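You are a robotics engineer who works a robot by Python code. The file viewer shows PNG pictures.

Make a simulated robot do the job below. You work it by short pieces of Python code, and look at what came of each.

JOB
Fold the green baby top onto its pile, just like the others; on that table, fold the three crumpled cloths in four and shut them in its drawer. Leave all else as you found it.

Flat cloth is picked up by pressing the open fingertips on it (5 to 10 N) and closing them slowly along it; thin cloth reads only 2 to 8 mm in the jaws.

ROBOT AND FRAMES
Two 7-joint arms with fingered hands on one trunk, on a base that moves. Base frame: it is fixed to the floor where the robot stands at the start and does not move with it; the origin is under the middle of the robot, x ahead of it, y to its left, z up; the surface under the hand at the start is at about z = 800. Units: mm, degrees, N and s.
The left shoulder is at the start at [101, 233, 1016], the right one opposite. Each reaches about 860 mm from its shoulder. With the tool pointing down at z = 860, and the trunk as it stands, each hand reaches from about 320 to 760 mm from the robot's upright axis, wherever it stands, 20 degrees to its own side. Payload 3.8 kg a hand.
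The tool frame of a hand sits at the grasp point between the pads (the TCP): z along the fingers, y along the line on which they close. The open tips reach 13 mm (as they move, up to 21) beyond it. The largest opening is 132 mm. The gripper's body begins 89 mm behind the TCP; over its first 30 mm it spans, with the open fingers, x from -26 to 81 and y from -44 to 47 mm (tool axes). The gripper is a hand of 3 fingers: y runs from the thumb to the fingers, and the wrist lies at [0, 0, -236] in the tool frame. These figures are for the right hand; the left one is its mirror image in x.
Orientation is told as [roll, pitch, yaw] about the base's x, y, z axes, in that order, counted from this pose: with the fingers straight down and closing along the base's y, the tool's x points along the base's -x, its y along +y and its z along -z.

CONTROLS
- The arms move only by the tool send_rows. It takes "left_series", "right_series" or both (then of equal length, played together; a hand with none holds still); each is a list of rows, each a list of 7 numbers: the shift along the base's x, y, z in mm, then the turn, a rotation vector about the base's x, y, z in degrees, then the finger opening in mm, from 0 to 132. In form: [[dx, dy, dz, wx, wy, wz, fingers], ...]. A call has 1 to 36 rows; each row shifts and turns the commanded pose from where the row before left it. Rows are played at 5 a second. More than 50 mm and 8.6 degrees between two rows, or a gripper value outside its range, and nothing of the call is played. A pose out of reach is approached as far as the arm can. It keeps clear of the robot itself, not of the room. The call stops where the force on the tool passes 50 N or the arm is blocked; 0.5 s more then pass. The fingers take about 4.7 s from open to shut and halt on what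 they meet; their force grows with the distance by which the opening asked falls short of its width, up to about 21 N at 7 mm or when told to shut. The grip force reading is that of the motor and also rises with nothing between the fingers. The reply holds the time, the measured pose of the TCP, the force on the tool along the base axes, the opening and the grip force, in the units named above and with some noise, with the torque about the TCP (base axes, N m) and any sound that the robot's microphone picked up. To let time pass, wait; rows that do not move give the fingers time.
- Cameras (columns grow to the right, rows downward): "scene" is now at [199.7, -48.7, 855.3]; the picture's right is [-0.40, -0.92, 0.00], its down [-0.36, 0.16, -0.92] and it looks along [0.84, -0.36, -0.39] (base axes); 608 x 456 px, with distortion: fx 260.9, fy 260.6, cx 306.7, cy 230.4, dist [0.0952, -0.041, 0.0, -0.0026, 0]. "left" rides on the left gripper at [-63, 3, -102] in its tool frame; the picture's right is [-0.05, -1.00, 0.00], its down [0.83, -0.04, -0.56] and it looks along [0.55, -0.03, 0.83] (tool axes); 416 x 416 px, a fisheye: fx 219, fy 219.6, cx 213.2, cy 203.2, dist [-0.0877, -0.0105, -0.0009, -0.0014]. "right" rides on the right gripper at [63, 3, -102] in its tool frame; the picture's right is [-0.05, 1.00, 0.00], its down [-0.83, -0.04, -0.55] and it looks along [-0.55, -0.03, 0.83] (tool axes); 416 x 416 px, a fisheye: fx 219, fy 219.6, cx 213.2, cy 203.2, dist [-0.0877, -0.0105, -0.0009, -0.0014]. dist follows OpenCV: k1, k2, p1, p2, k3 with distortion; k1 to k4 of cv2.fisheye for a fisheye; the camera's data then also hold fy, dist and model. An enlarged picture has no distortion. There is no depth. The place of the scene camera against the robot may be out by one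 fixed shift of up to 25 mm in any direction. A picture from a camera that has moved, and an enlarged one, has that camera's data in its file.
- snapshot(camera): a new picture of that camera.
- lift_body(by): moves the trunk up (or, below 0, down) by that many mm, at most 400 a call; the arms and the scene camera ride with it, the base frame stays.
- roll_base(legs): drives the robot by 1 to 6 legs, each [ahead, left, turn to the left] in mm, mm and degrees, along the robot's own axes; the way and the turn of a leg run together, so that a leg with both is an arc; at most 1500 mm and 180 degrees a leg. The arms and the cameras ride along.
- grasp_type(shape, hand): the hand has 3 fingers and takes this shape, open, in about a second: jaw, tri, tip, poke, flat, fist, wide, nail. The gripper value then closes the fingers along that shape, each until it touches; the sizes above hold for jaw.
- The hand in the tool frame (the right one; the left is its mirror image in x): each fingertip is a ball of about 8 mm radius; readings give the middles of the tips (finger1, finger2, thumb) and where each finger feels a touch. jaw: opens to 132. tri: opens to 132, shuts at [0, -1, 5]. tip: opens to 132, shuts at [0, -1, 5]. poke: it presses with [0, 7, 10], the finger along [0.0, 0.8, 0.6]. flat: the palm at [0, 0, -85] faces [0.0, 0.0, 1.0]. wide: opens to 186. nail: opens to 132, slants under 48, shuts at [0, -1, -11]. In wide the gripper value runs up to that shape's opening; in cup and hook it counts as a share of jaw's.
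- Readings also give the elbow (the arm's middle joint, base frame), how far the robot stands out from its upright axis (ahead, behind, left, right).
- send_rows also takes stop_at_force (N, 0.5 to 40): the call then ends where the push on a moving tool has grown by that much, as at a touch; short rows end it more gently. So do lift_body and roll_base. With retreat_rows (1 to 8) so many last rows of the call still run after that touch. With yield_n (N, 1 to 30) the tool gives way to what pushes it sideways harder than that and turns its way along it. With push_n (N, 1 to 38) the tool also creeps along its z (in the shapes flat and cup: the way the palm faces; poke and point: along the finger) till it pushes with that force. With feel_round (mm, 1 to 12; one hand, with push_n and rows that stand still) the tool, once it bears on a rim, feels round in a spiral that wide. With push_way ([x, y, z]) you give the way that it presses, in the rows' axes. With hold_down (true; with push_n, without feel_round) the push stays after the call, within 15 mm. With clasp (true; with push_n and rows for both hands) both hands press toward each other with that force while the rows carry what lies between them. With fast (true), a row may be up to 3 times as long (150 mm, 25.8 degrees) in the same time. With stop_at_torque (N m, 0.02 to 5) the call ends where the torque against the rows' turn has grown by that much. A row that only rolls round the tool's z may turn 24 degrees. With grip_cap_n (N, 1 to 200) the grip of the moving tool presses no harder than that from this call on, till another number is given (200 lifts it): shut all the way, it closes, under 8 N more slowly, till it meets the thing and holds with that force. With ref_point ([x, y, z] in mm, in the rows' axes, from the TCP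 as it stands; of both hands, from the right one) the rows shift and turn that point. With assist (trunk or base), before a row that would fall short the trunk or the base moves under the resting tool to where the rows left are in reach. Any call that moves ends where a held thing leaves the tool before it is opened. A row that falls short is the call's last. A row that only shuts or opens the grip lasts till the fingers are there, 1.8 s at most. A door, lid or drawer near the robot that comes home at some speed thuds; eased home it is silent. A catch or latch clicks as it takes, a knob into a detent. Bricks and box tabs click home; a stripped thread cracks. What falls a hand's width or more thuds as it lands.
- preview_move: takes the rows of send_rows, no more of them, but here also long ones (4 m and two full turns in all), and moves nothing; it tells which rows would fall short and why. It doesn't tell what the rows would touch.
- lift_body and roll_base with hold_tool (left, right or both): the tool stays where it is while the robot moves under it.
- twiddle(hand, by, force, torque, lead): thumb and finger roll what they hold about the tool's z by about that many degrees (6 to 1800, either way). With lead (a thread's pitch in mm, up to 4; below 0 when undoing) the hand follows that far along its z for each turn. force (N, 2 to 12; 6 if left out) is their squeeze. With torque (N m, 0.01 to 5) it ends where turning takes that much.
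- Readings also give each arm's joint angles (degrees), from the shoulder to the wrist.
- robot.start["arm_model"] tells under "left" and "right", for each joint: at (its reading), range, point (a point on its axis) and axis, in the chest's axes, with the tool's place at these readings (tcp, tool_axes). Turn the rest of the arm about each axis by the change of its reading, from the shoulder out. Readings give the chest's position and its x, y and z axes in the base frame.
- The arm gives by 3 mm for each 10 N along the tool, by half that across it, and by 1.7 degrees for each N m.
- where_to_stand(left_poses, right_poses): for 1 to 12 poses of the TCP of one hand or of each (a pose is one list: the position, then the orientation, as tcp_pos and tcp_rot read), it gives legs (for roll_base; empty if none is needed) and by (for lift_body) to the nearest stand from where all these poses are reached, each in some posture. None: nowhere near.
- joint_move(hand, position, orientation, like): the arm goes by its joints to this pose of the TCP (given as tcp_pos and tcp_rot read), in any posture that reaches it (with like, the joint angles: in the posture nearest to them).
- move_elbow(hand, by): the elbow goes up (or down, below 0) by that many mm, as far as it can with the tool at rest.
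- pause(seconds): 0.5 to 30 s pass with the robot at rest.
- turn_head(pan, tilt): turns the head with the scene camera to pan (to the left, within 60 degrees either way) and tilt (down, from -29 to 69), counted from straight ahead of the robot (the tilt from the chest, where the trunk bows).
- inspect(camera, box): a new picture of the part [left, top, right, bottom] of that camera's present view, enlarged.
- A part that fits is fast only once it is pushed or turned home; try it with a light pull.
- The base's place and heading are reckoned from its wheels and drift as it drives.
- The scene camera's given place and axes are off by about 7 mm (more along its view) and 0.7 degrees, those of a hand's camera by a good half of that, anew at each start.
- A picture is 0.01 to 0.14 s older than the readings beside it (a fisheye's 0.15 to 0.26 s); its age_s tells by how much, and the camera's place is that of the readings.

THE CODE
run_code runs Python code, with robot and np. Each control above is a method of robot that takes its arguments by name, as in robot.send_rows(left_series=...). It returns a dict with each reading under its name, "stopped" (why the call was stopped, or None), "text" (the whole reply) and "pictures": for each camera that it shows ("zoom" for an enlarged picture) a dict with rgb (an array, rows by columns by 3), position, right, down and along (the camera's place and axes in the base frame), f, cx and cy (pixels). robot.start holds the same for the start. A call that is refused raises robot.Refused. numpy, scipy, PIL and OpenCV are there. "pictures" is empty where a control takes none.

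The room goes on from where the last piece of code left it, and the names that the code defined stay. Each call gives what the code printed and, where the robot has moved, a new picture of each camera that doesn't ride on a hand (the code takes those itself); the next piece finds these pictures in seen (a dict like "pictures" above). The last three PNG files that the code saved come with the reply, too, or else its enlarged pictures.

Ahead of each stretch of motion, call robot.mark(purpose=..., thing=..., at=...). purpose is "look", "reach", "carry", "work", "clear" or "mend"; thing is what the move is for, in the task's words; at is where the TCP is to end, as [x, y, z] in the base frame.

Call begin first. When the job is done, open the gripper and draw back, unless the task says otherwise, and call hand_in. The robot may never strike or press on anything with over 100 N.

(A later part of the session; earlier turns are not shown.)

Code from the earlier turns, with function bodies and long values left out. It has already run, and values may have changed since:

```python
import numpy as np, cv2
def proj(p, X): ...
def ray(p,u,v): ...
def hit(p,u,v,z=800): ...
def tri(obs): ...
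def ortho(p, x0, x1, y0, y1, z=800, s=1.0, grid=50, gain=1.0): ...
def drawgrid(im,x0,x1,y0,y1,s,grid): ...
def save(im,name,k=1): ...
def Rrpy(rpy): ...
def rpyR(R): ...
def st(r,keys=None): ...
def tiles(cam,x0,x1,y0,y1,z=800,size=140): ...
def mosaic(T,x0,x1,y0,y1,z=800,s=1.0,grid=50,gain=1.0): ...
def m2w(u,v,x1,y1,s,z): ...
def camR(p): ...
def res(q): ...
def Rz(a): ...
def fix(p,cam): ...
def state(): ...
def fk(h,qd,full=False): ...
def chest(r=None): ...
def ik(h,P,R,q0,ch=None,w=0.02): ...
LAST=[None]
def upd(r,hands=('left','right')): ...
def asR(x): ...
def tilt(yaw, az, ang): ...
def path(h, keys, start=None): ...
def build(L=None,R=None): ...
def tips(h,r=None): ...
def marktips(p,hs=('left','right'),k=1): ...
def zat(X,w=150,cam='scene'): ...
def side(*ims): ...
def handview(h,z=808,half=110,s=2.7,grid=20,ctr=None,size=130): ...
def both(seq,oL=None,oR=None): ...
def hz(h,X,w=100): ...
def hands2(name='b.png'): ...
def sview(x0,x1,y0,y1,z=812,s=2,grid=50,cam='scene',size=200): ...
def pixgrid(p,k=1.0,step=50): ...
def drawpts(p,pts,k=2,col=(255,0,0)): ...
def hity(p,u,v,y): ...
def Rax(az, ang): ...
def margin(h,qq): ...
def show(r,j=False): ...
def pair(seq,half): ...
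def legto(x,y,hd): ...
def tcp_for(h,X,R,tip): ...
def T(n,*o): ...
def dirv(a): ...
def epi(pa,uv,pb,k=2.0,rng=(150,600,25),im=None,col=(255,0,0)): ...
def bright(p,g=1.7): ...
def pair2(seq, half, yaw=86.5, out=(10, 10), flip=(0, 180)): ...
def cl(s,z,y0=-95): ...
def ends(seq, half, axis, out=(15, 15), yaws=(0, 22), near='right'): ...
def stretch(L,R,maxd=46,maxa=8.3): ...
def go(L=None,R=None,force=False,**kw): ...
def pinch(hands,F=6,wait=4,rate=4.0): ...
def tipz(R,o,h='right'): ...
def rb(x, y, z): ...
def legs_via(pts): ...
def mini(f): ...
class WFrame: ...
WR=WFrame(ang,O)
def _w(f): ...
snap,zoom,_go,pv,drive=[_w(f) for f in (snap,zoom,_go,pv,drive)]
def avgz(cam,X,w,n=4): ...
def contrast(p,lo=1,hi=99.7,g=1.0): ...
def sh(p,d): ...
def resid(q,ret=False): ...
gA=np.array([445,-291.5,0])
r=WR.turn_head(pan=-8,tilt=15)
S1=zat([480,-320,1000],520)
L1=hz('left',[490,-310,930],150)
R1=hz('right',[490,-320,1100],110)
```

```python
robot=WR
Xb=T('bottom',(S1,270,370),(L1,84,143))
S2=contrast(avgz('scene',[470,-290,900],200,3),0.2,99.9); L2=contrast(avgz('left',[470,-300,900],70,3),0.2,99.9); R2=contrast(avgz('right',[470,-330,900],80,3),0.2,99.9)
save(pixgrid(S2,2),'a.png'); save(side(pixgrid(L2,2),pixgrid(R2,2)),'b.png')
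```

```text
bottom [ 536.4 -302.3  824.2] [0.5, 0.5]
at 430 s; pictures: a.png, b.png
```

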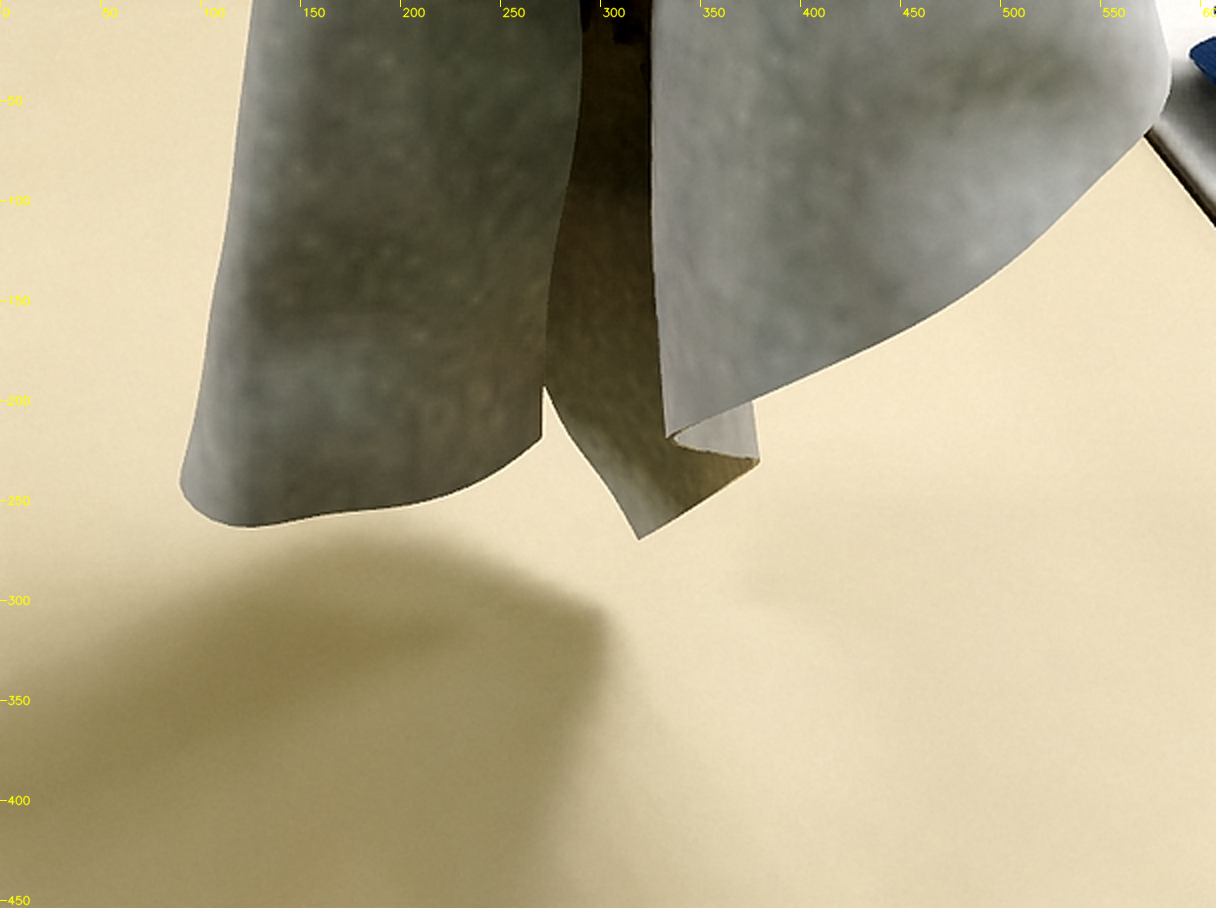

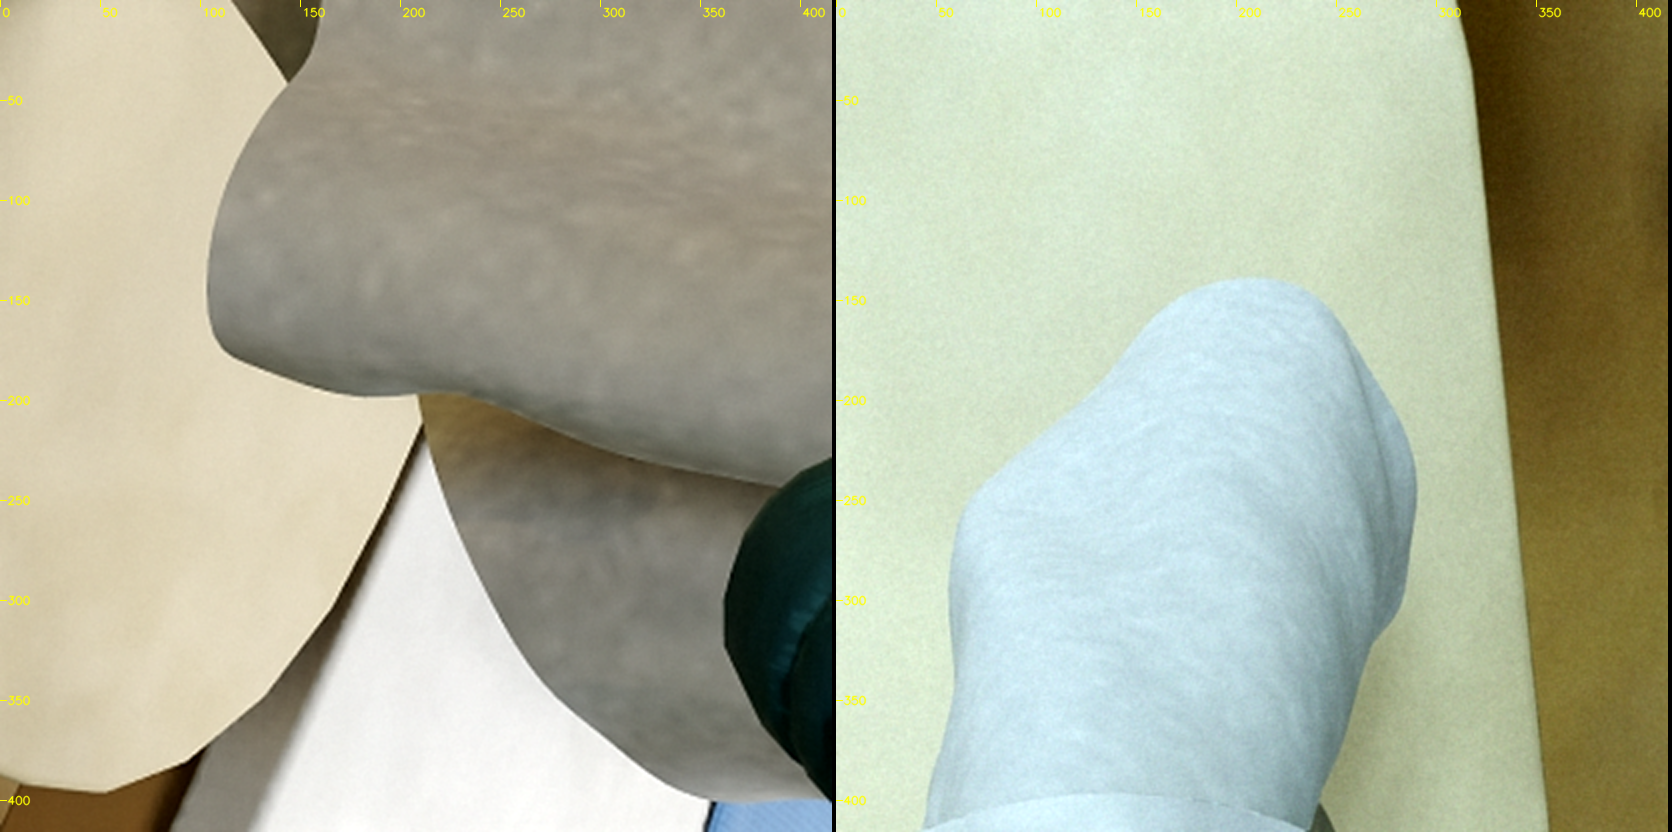

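```python
robot=WR
TC1=np.array(LAST[0]['right_tcp_pos'])
WR.mark('work','turn the hanging grey cloth to present a corner',[490,-310,1170])
r=go(None,[(12,[490,-310,1170],170,0),(3,None,None,None)],j=True)
S3=contrast(avgz('scene',[490,-310,980],480,2),0.2,99.9); L3=contrast(avgz('left',[490,-310,930],150,3),0.2,99.9)
save(side(pixgrid(S3,1.6),pixgrid(L3,1.75)),'a.png')
```

```text
L pos [419.1, -89.3, 1002.5] rot [-55.0, -0.0, 40.0] F [-0.8, -0.2, -1.4] open 49.6 grip 0.0 q [42, 88, -45, 142, -124, 30, 30]
R pos [490.7, -309.9, 1169.9] rot [0.0, 0.0, 170.0] F [0.4, 0.2, 0.2] open 1.1 grip 21.1 q [112, 46, -68, 83, -71, 104, -15]
   ['stops so far: 1']
at 436 s; pictures: scene, a.png
```

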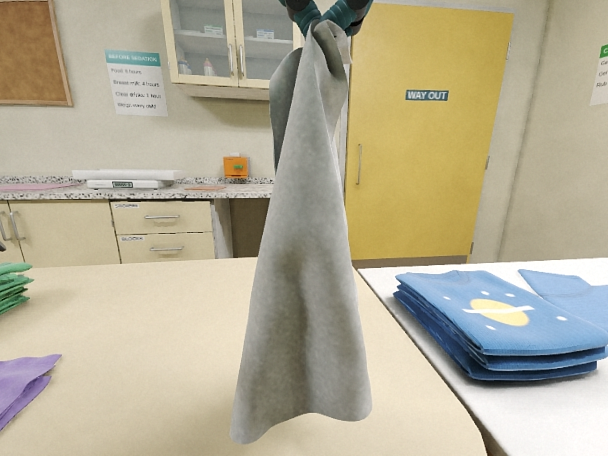

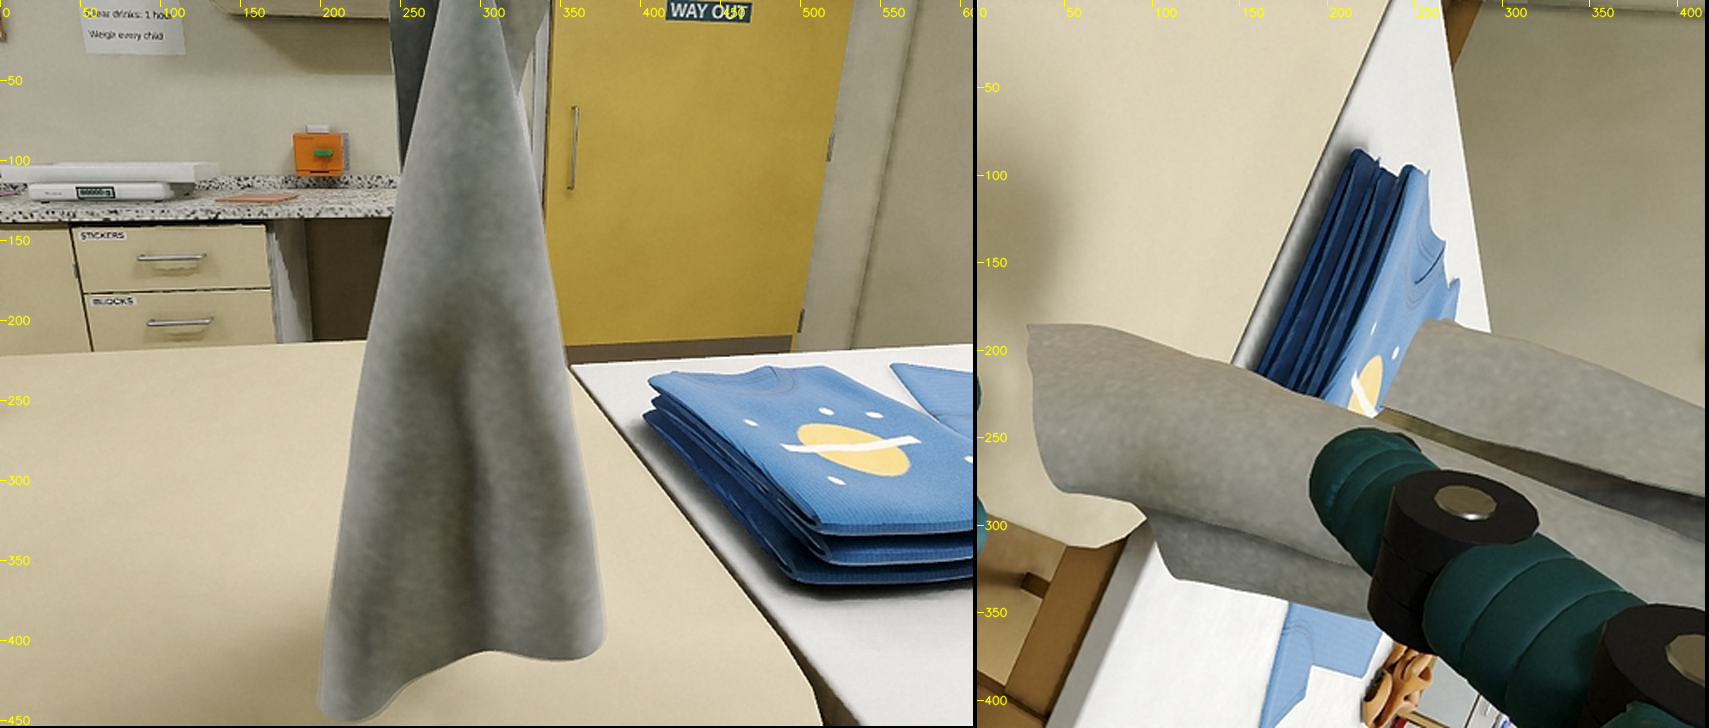

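```python
robot=WR
L3b=contrast(avgz('left',[540,-310,990],110,3),0.2,99.9)
r=go(None,[(12,[490,-310,1170],255,0),(3,None,None,None)],j=True)
S4=contrast(avgz('scene',[490,-310,980],480,2),0.2,99.9); L4=contrast(avgz('left',[490,-290,950],170,3),0.2,99.9)
save(side(pixgrid(S4,1.6),pixgrid(L4,1.75)),'a.png'); save(pixgrid(L3b,1.8),'b.png')
```

```text
L pos [419.0, -89.3, 1002.5] rot [-55.0, -0.0, 40.0] F [-0.8, 0.1, -1.0] open 49.6 grip 0.1 q [41, 88, -45, 142, -124, 30, 30]
R pos [490.0, -309.6, 1169.5] rot [0.0, -0.0, -105.0] F [0.4, 0.4, -0.1] open 0.9 grip 20.9 q [113, 46, -71, 83, -70, 102, -100]
   ['stops so far: 1']
at 445 s; pictures: scene, a.png, b.png
```

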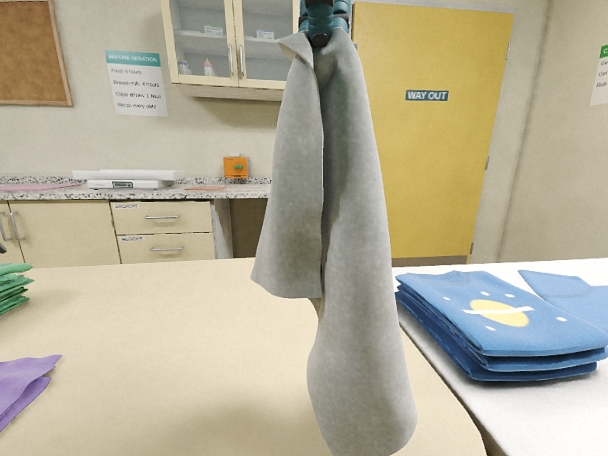

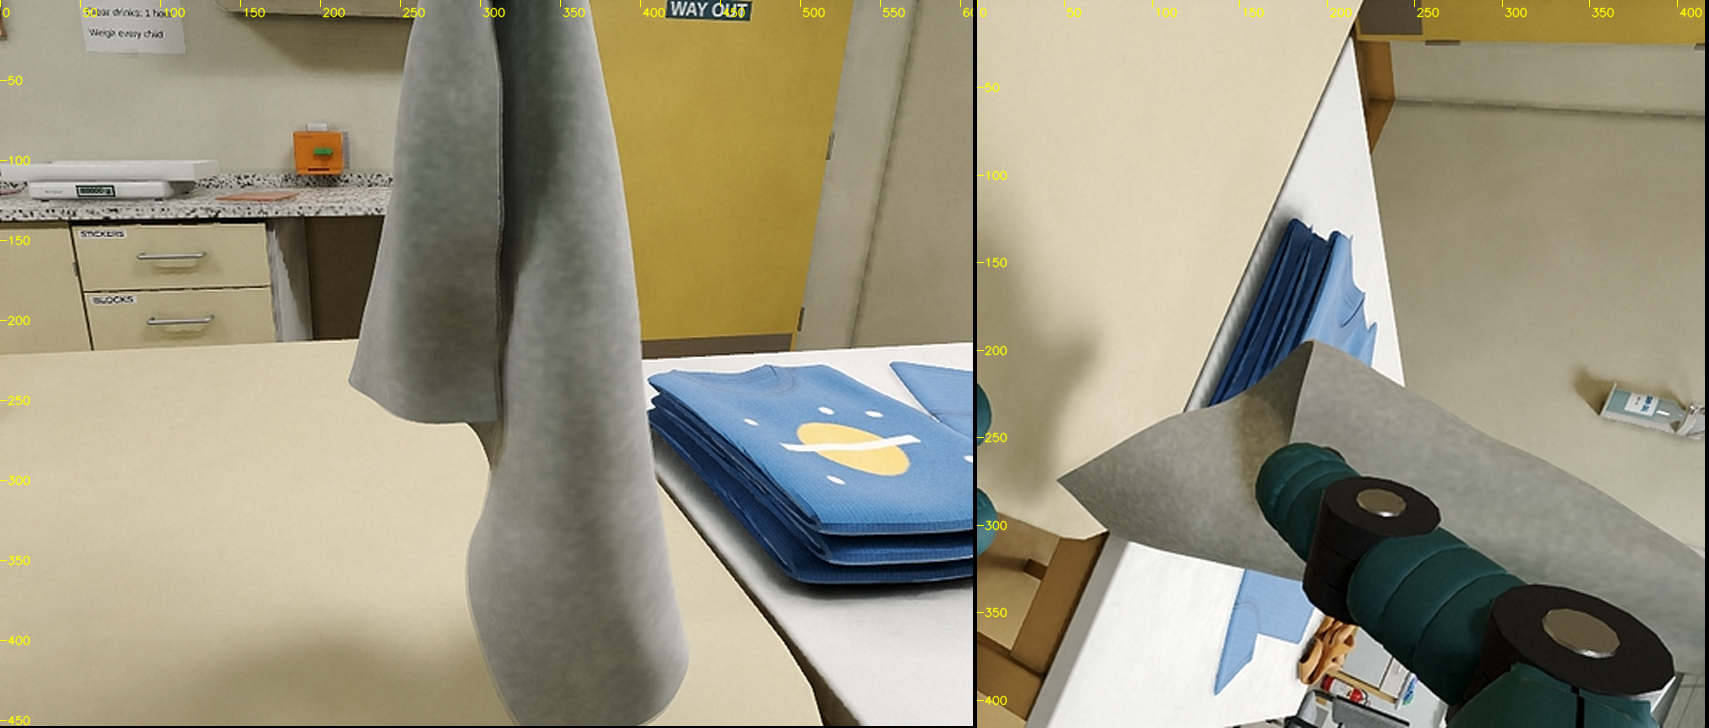

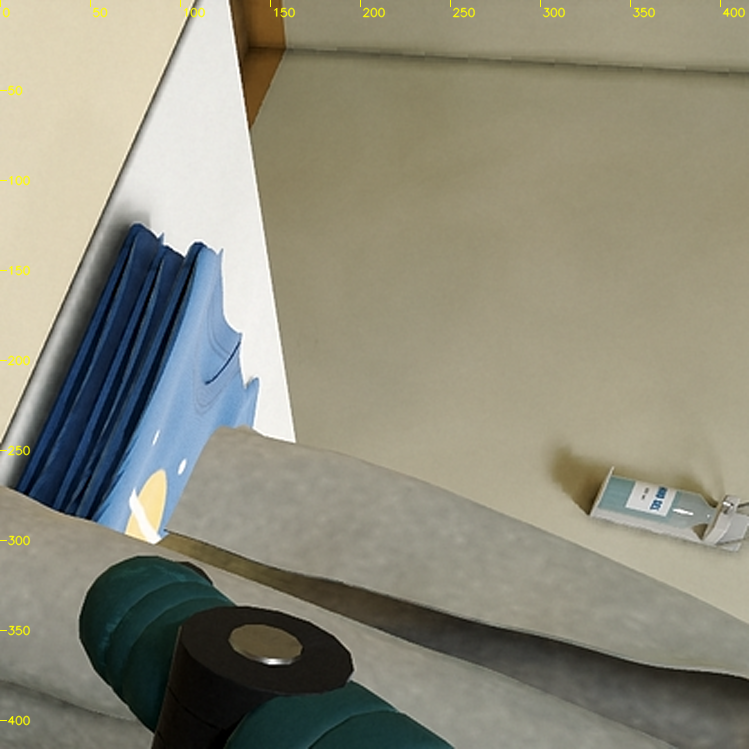

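```python
robot=WR
def rotpic(p,a,c0,c1=None):
    c1=c0 if c1 is None else c1
    q=dict(p); M=Rz(a); q['position']=M@(p['position']-np.array(c0,float))+np.array(c1,float)
    for k in('right','down','along'): q[k]=M@p[k]
    return q
c=[490,-310,1170]
L3r=rotpic(L3b,85,c); S1r=rotpic(S1,175,c); S2r=rotpic(S2,175,c); L1r=rotpic(L1,175,c); S3r=rotpic(S3,85,c)
B=T('B',(S4,310,261),(L3r,92,295))
F=T('flute tip',(S4,218,238),(L4,192,194))
T('flute tip',(S4,218,238),(L3r,130,238))
Db=T('bottom',(S1r,270,370),(L1r,84,143)); T('bottom',(S1r,270,370),(L4,46,274))
S5=contrast(avgz('scene',B,160,3),0.2,99.9); R5=contrast(avgz('right',B+[0,0,40],120,3),0.2,99.9)
save(side(pixgrid(S5,1.6),drawpts(R5,[B,F,Db],1.75)),'a.png')
save(epi(S4,(310,261),L3r,k=1.8),'b.png')
```

```text
B [ 448.7 -306.2  977.9] [1.7, 1.7]
flute tip [ 519.4 -247.5  966.5] [1.2, 1.2]
flute tip [ 527.1 -247.2  962.4] [0.9, 0.9]
bottom [ 443.1 -313.7  824.2] [0.5, 0.5]
bottom [ 435.7 -316.4  827.1] [7.5, 7.5]
at 445 s; pictures: a.png, b.png
```

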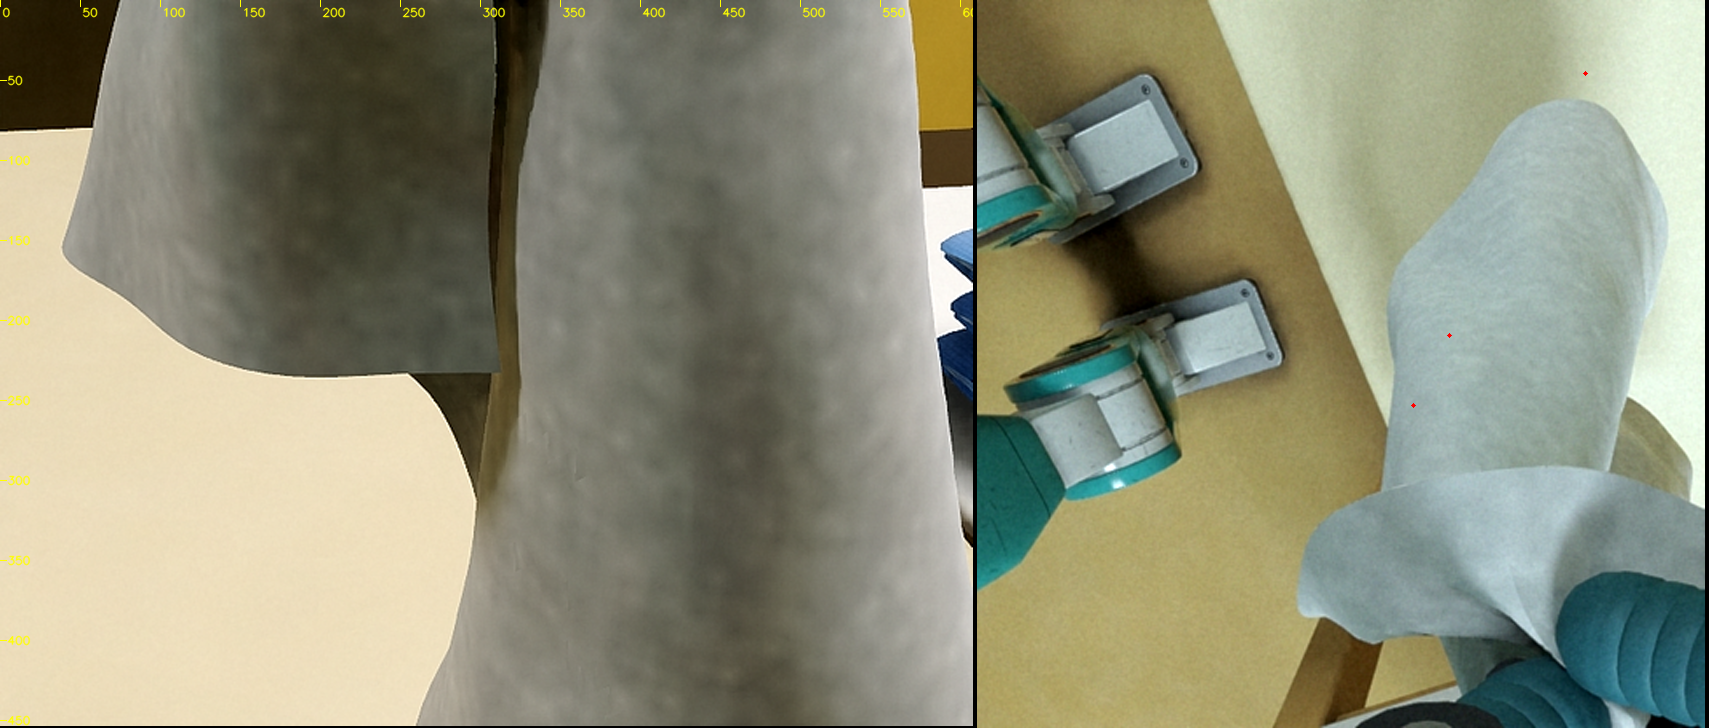

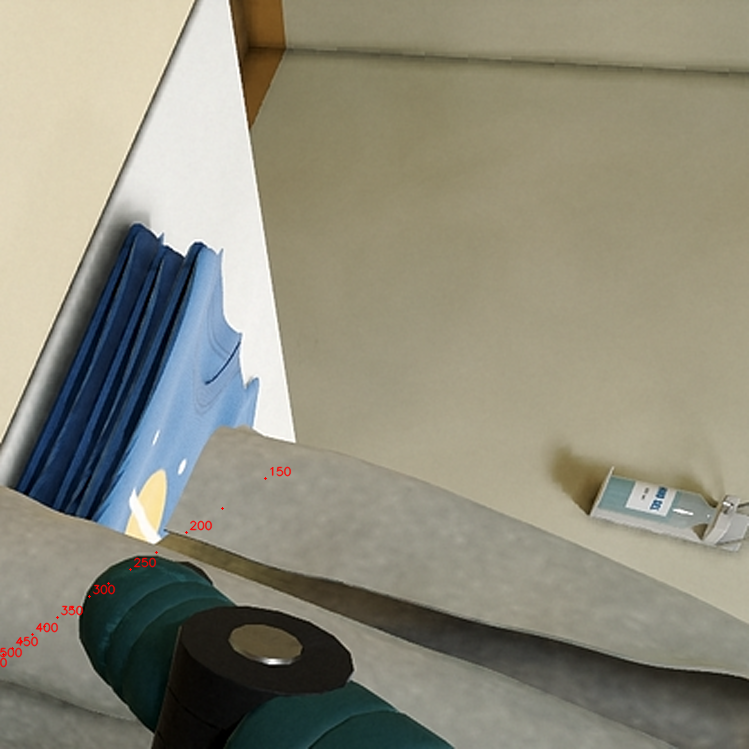

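```python
robot=WR
c2=np.array([540,-310,1170.])
B2=c2+Rz(-75)@(B-np.array(c)); print(B2)
RL=Rax(-60,65)@asR(-60); zL=RL[:,2]
Ps=B2+[0,0,22]-65*zL
print(Ps,ik('left',Ps,RL,[60,50,-60,110,-90,40,-30]))
WR.mark('reach','second corner of the grey cloth',B2)
r=go([(14,Ps,RL,40),(2,None,None,None)],[(12,c2,180,0),(4,None,None,None)],j=True)
S6=contrast(avgz('scene',B2+[0,20,30],260,2),0.2,99.9); L6=contrast(avgz('left',B2+[0,0,20],150,3),0.2,99.9)
save(side(pixgrid(S6,1.6),pixgrid(L6,1.75)),'a.png')
```

```text
[ 533.01575568 -269.08016642  977.86431116]
[ 503.5607526  -218.06260455 1027.33449818] (array([  63.35297509,   63.40622191,  -60.45965844,  121.91110329,
       -122.08516935,   25.89642428,  -66.62451534]), 0.005804900273825623, array([ 267.21480106,  236.88168077, 1137.86401168]))
L pos [503.6, -218.0, 1028.0] rot [0.0, -65.0, -60.0] F [-0.9, 0.3, -1.1] open 39.5 grip 0.0 q [77, 67, -78, 122, -138, 16, -45]
R pos [539.6, -310.4, 1170.5] rot [-0.0, 0.0, -180.0] F [0.2, 0.2, -0.2] open 0.8 grip 20.9 q [117, 41, -81, 68, -67, 100, -37]
   ['stops so far: 1']
at 450 s; pictures: scene, a.png
```

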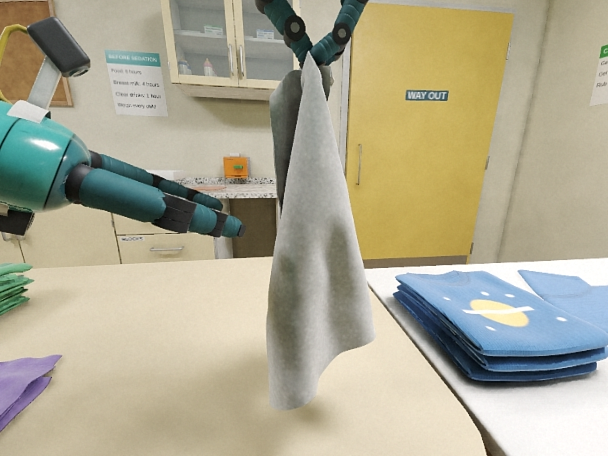

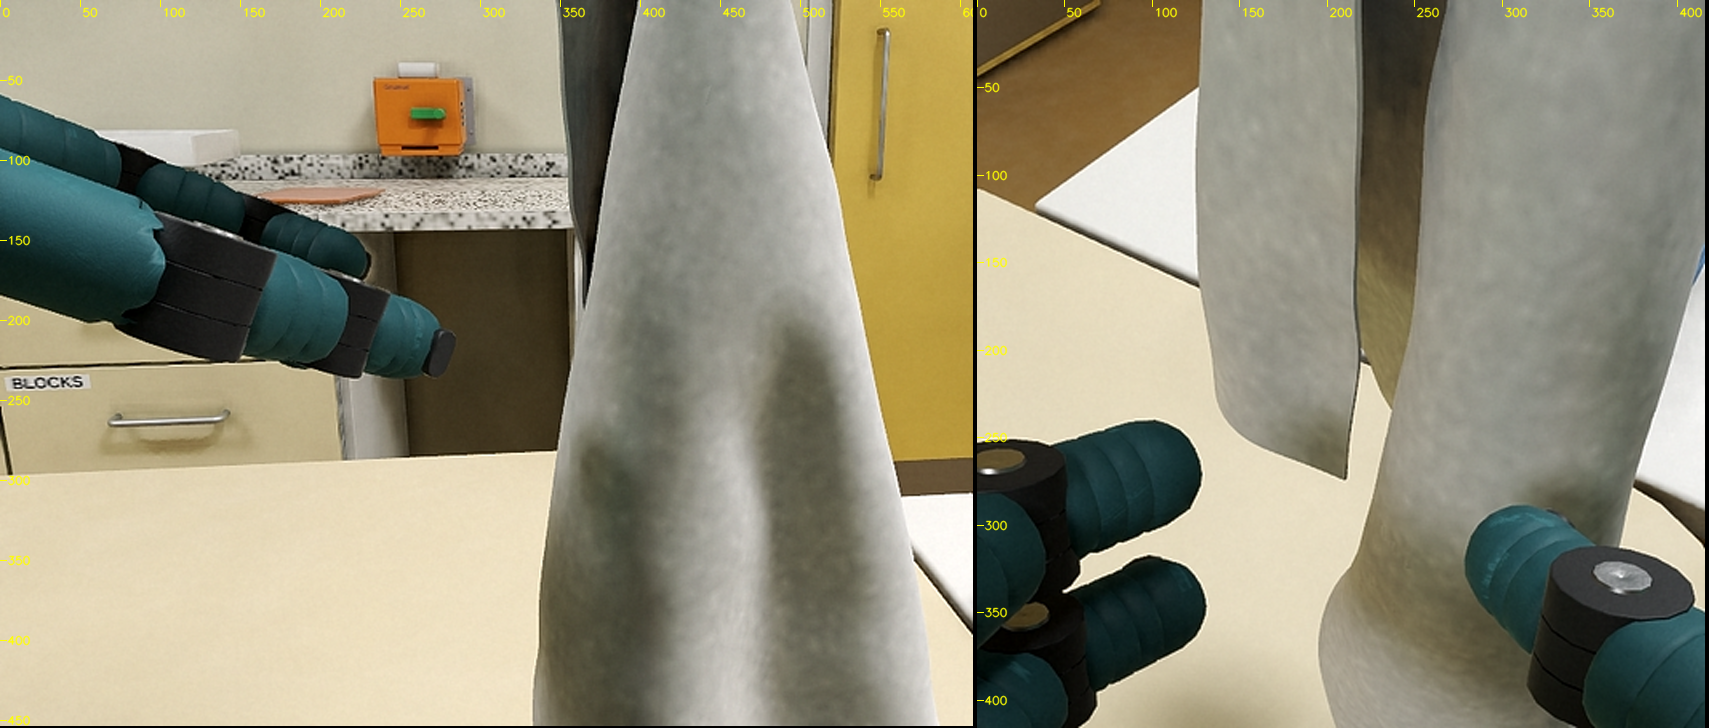

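```python
robot=WR
S4r=rotpic(S4,-75,c,c2); L3q=rotpic(L3b,10,c,c2); S5r=rotpic(S5,-75,c,c2)
B3=T('B',(L6,211,273),(S5r,312,232)); T('B',(L6,211,273),(L3q,92,295)); T('B',(L6,211,273),(S5r,312,232),(L3q,92,295))
P=np.array(LAST[0]['left_tcp_pos']); RLm=Rrpy(LAST[0]['left_tcp_rot'])
print('B in tool',(RLm.T@(B3-P)).round(1))
R6=contrast(avgz('right',B3+[0,0,40],120,3),0.2,99.9)
S7=contrast(avgz('scene',B3+[0,0,60],150,2),0.2,99.9)
pts=[B3+[0,0,z] for z in range(0,120,20)]
save(side(drawpts(S7,pts,1.3),drawpts(L6,pts,1.4),drawpts(R6,pts,1.4)),'a.png')
```

```text
B [ 532.4 -272.   976.2] [0.4, 0.4]
B [ 534.4 -272.5  975.3] [1.3, 1.3]
B [ 533.1 -271.   976.4] [1.0, 1.1, 1.9]
B in tool [21.4 -2.2 77.2]
at 450 s; pictures: a.png
```

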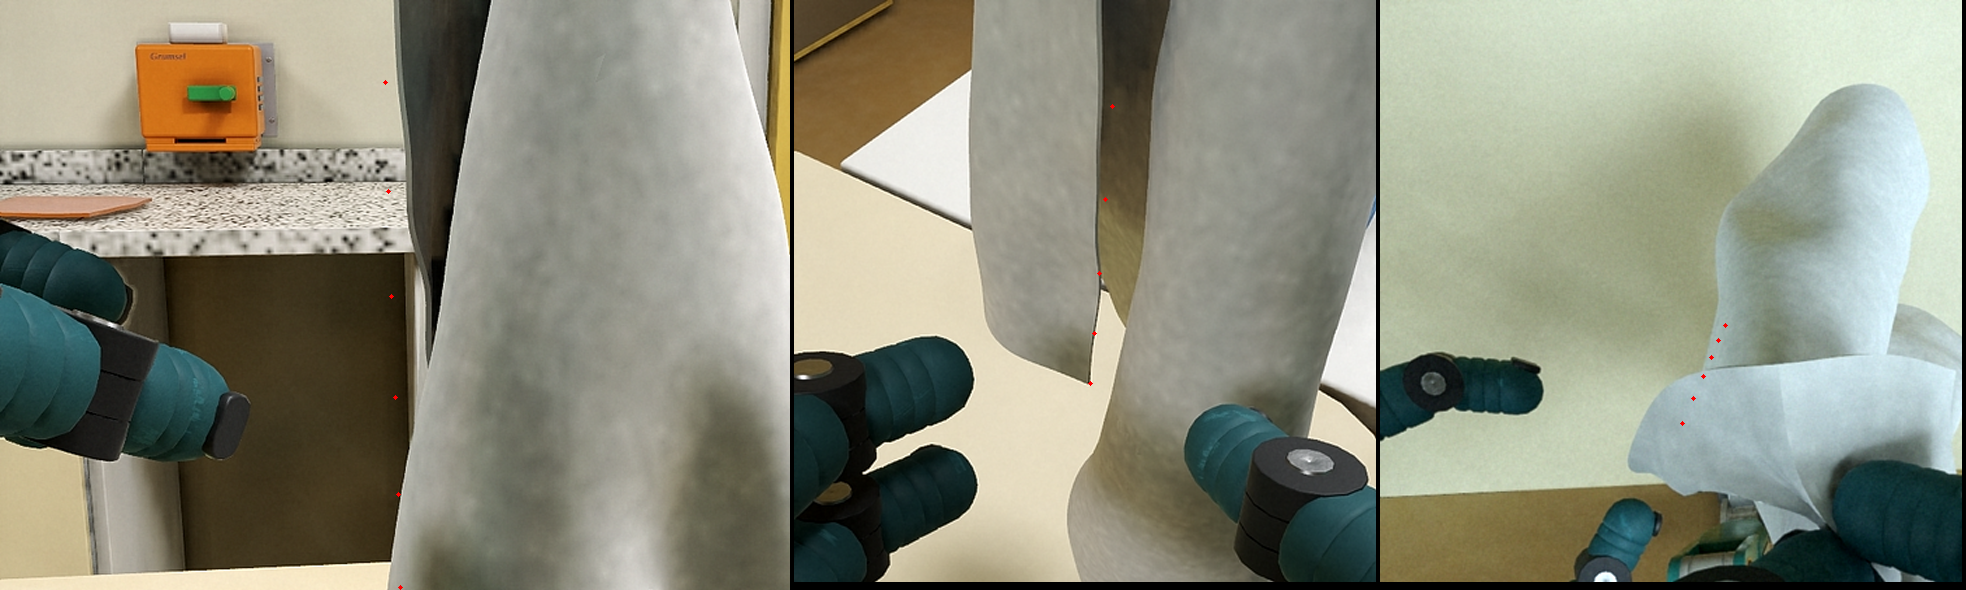

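```python
robot=WR
H=np.array([536,-279,998.]); yv=np.array([.866,.5,0]); fv=np.array([.5,-.866,0])
P1=H+17*yv-22*fv+[0,0,6]; P2=H+19*yv+0*fv+[0,0,2]; P3=H+28*yv+20*fv
WR.mark('reach','second corner of the grey cloth',P3)
r=go([(4,P1,RL,40),(3,P2,None,None),(3,P3,None,None),(2,None,None,None)],None,j=True)
S6=contrast(avgz('scene',H+[0,20,30],220,2),0.2,99.9); L6=contrast(avgz('left',LAST[0]['left_tcp_pos'],170,3),0.2,99.9)
save(side(pixgrid(S6,1.6),pixgrid(L6,1.75)),'a.png')
```

```text
L pos [570.8, -282.4, 997.8] rot [-0.0, -65.0, -60.0] F [-0.5, 0.0, -1.3] open 39.5 grip 0.0 q [82, 51, -83, 103, -134, 13, -49]
R pos [539.6, -310.4, 1170.5] rot [-0.0, 0.0, -180.0] F [0.4, 0.4, -0.2] open 0.8 grip 20.5 q [117, 41, -81, 68, -67, 100, -37]
   ['stops so far: 1']
at 454 s; pictures: scene, a.png
```

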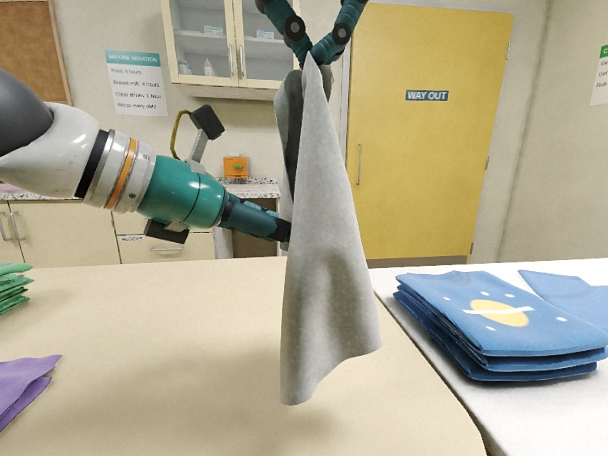

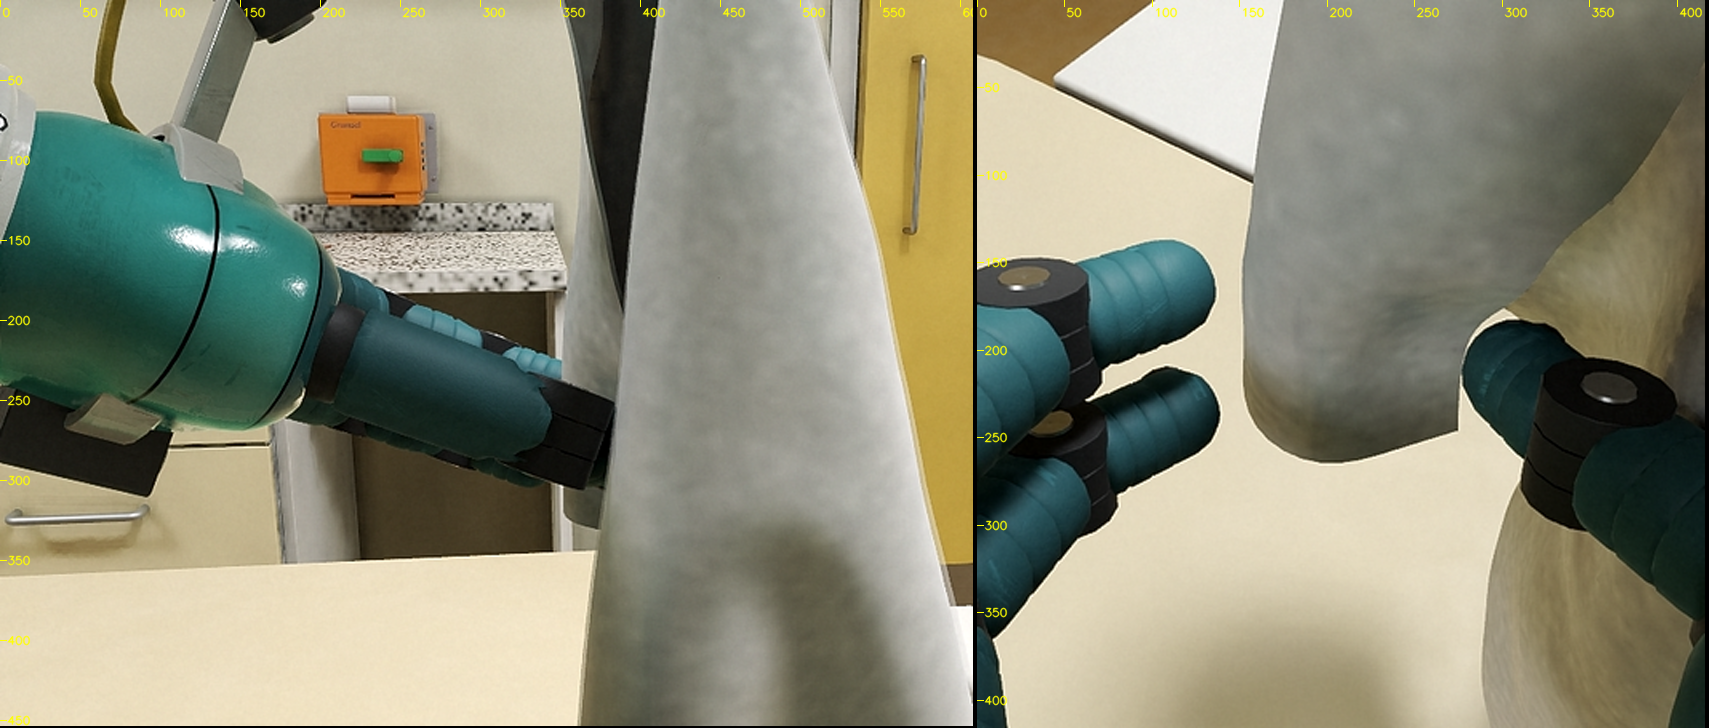

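```python
robot=WR
r=go([(4,P3-3*yv,None,60),(3,None,None,None)],None)
S6=contrast(avgz('scene',H+[0,20,30],220,2),0.2,99.9); L6=contrast(avgz('left',LAST[0]['left_tcp_pos'],170,3),0.2,99.9)
save(side(pixgrid(S6,1.6),pixgrid(L6,1.75)),'a.png')
```

```text
L pos [567.7, -283.9, 998.3] rot [-0.0, -65.0, -60.0] F [-0.9, 0.5, -1.0] open 59.3 grip 0.1 
R pos [539.6, -310.4, 1170.5] rot [-0.0, 0.0, -180.0] F [0.4, 0.4, -0.1] open 0.8 grip 20.8 
   ['stops so far: 1']
at 457 s; pictures: scene, a.png
```

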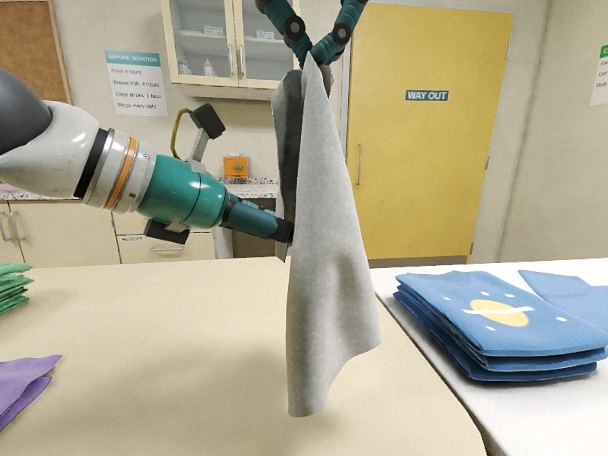

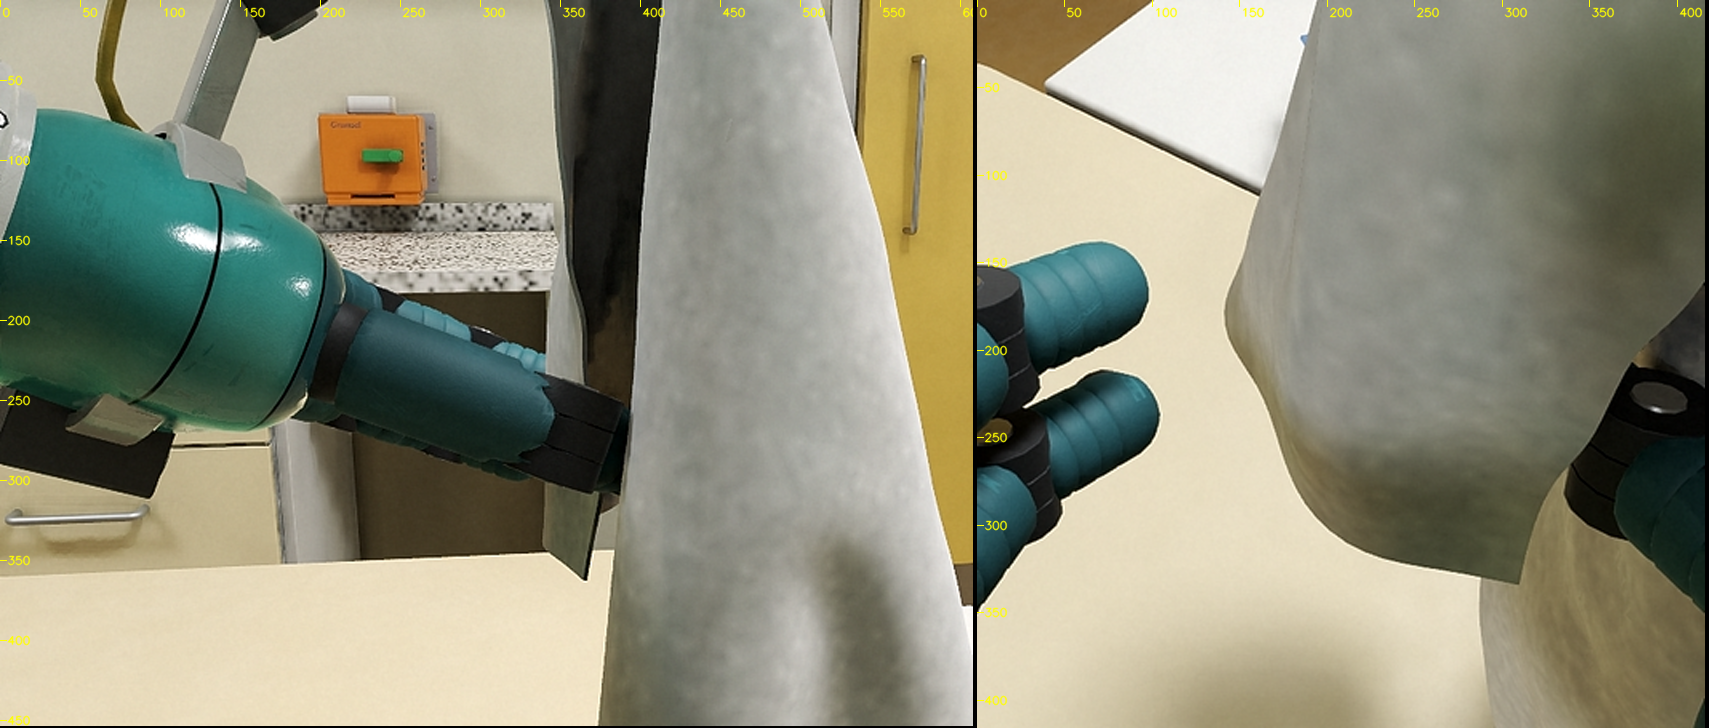

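```python
robot=WR
WR.mark('work','grasp the second corner of the grey cloth',P3)
r=go([(10,P3-5*yv+2*fv,None,0),(2,None,None,0)],None)
S6=contrast(avgz('scene',H+[0,20,30],220,2),0.2,99.9); L6=contrast(avgz('left',LAST[0]['left_tcp_pos'],170,3),0.2,99.9)
save(side(pixgrid(S6,1.6),pixgrid(L6,1.75)),'a.png')
```

```text
L pos [566.4, -286.6, 998.4] rot [-0.0, -65.0, -60.0] F [-0.9, 0.2, -1.3] open 4.4 grip 20.9 
R pos [539.6, -310.4, 1170.5] rot [-0.0, 0.0, -180.0] F [0.4, 0.2, 0.0] open 0.8 grip 20.9 
   ['stops so far: 1']
at 463 s; pictures: scene, a.png
```

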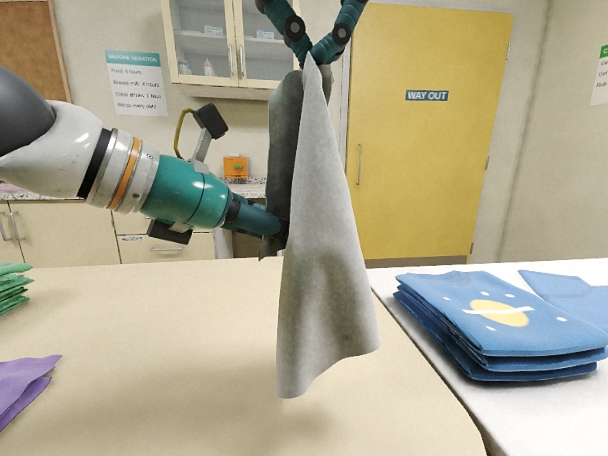

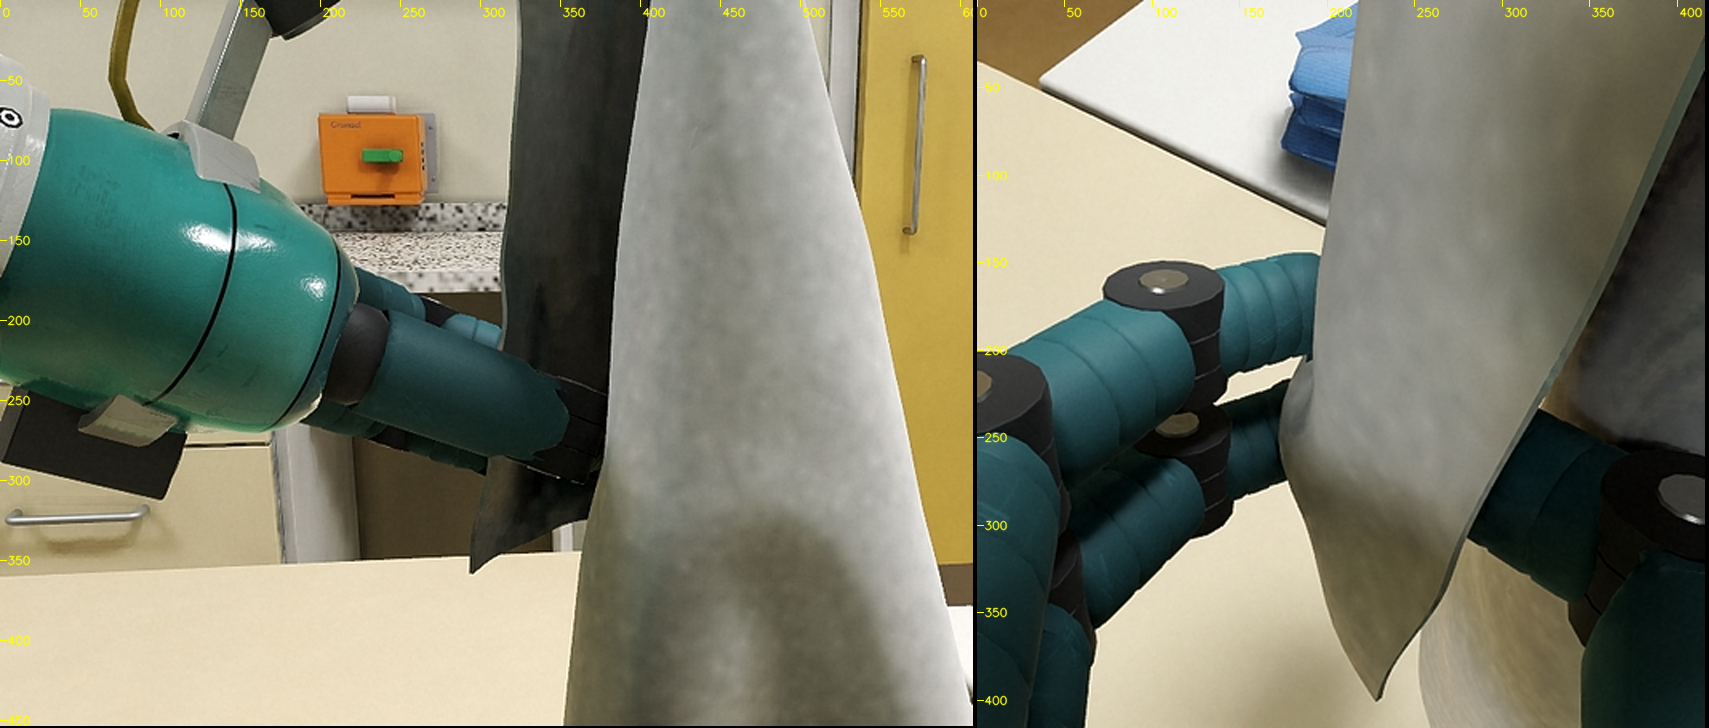

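```python
robot=WR
Cn=np.array([450,-240,1140.])
RLs=Rax(-90,8)@asR(-90); RRs=Rax(90,10)@asR(180)
print(ik('left',Cn+[0,84,0],RLs,LAST[0]['left_joint angles']))
WR.mark('work','spread the grey cloth between the hands',Cn-[0,84,0])
r=go([(5,[520,-205,1055],Rax(-72,40)@asR(-72),0),(6,Cn+[0,84,0],RLs,0),(3,None,None,None)],[(5,[505,-320,1160],Rax(90,5)@asR(180),0),(6,Cn-[0,84,0],RRs,0),(3,None,None,None)],j=True)
hands2()
```

```text
(array([ 105.66183235,   54.54550249,  -66.51592009,   99.11545519,
        -67.70045411,   93.64175379, -109.33464873]), 0.016673159703363, array([ 325.89498452,  140.49647082, 1306.47624635]))
L pos [449.3, -156.1, 1140.2] rot [0.0, -8.0, -90.0] F [-0.4, 0.6, -0.9] open 2.7 grip 20.5 q [112, 56, -76, 99, -63, 88, -112]
R pos [449.8, -323.3, 1139.5] rot [-10.0, -0.0, 180.0] F [0.3, 0.1, -0.2] open 0.9 grip 21.0 q [112, 59, -76, 101, -62, 86, -23]
   ['stops so far: 1']
at 468 s; pictures: scene, b.png
```

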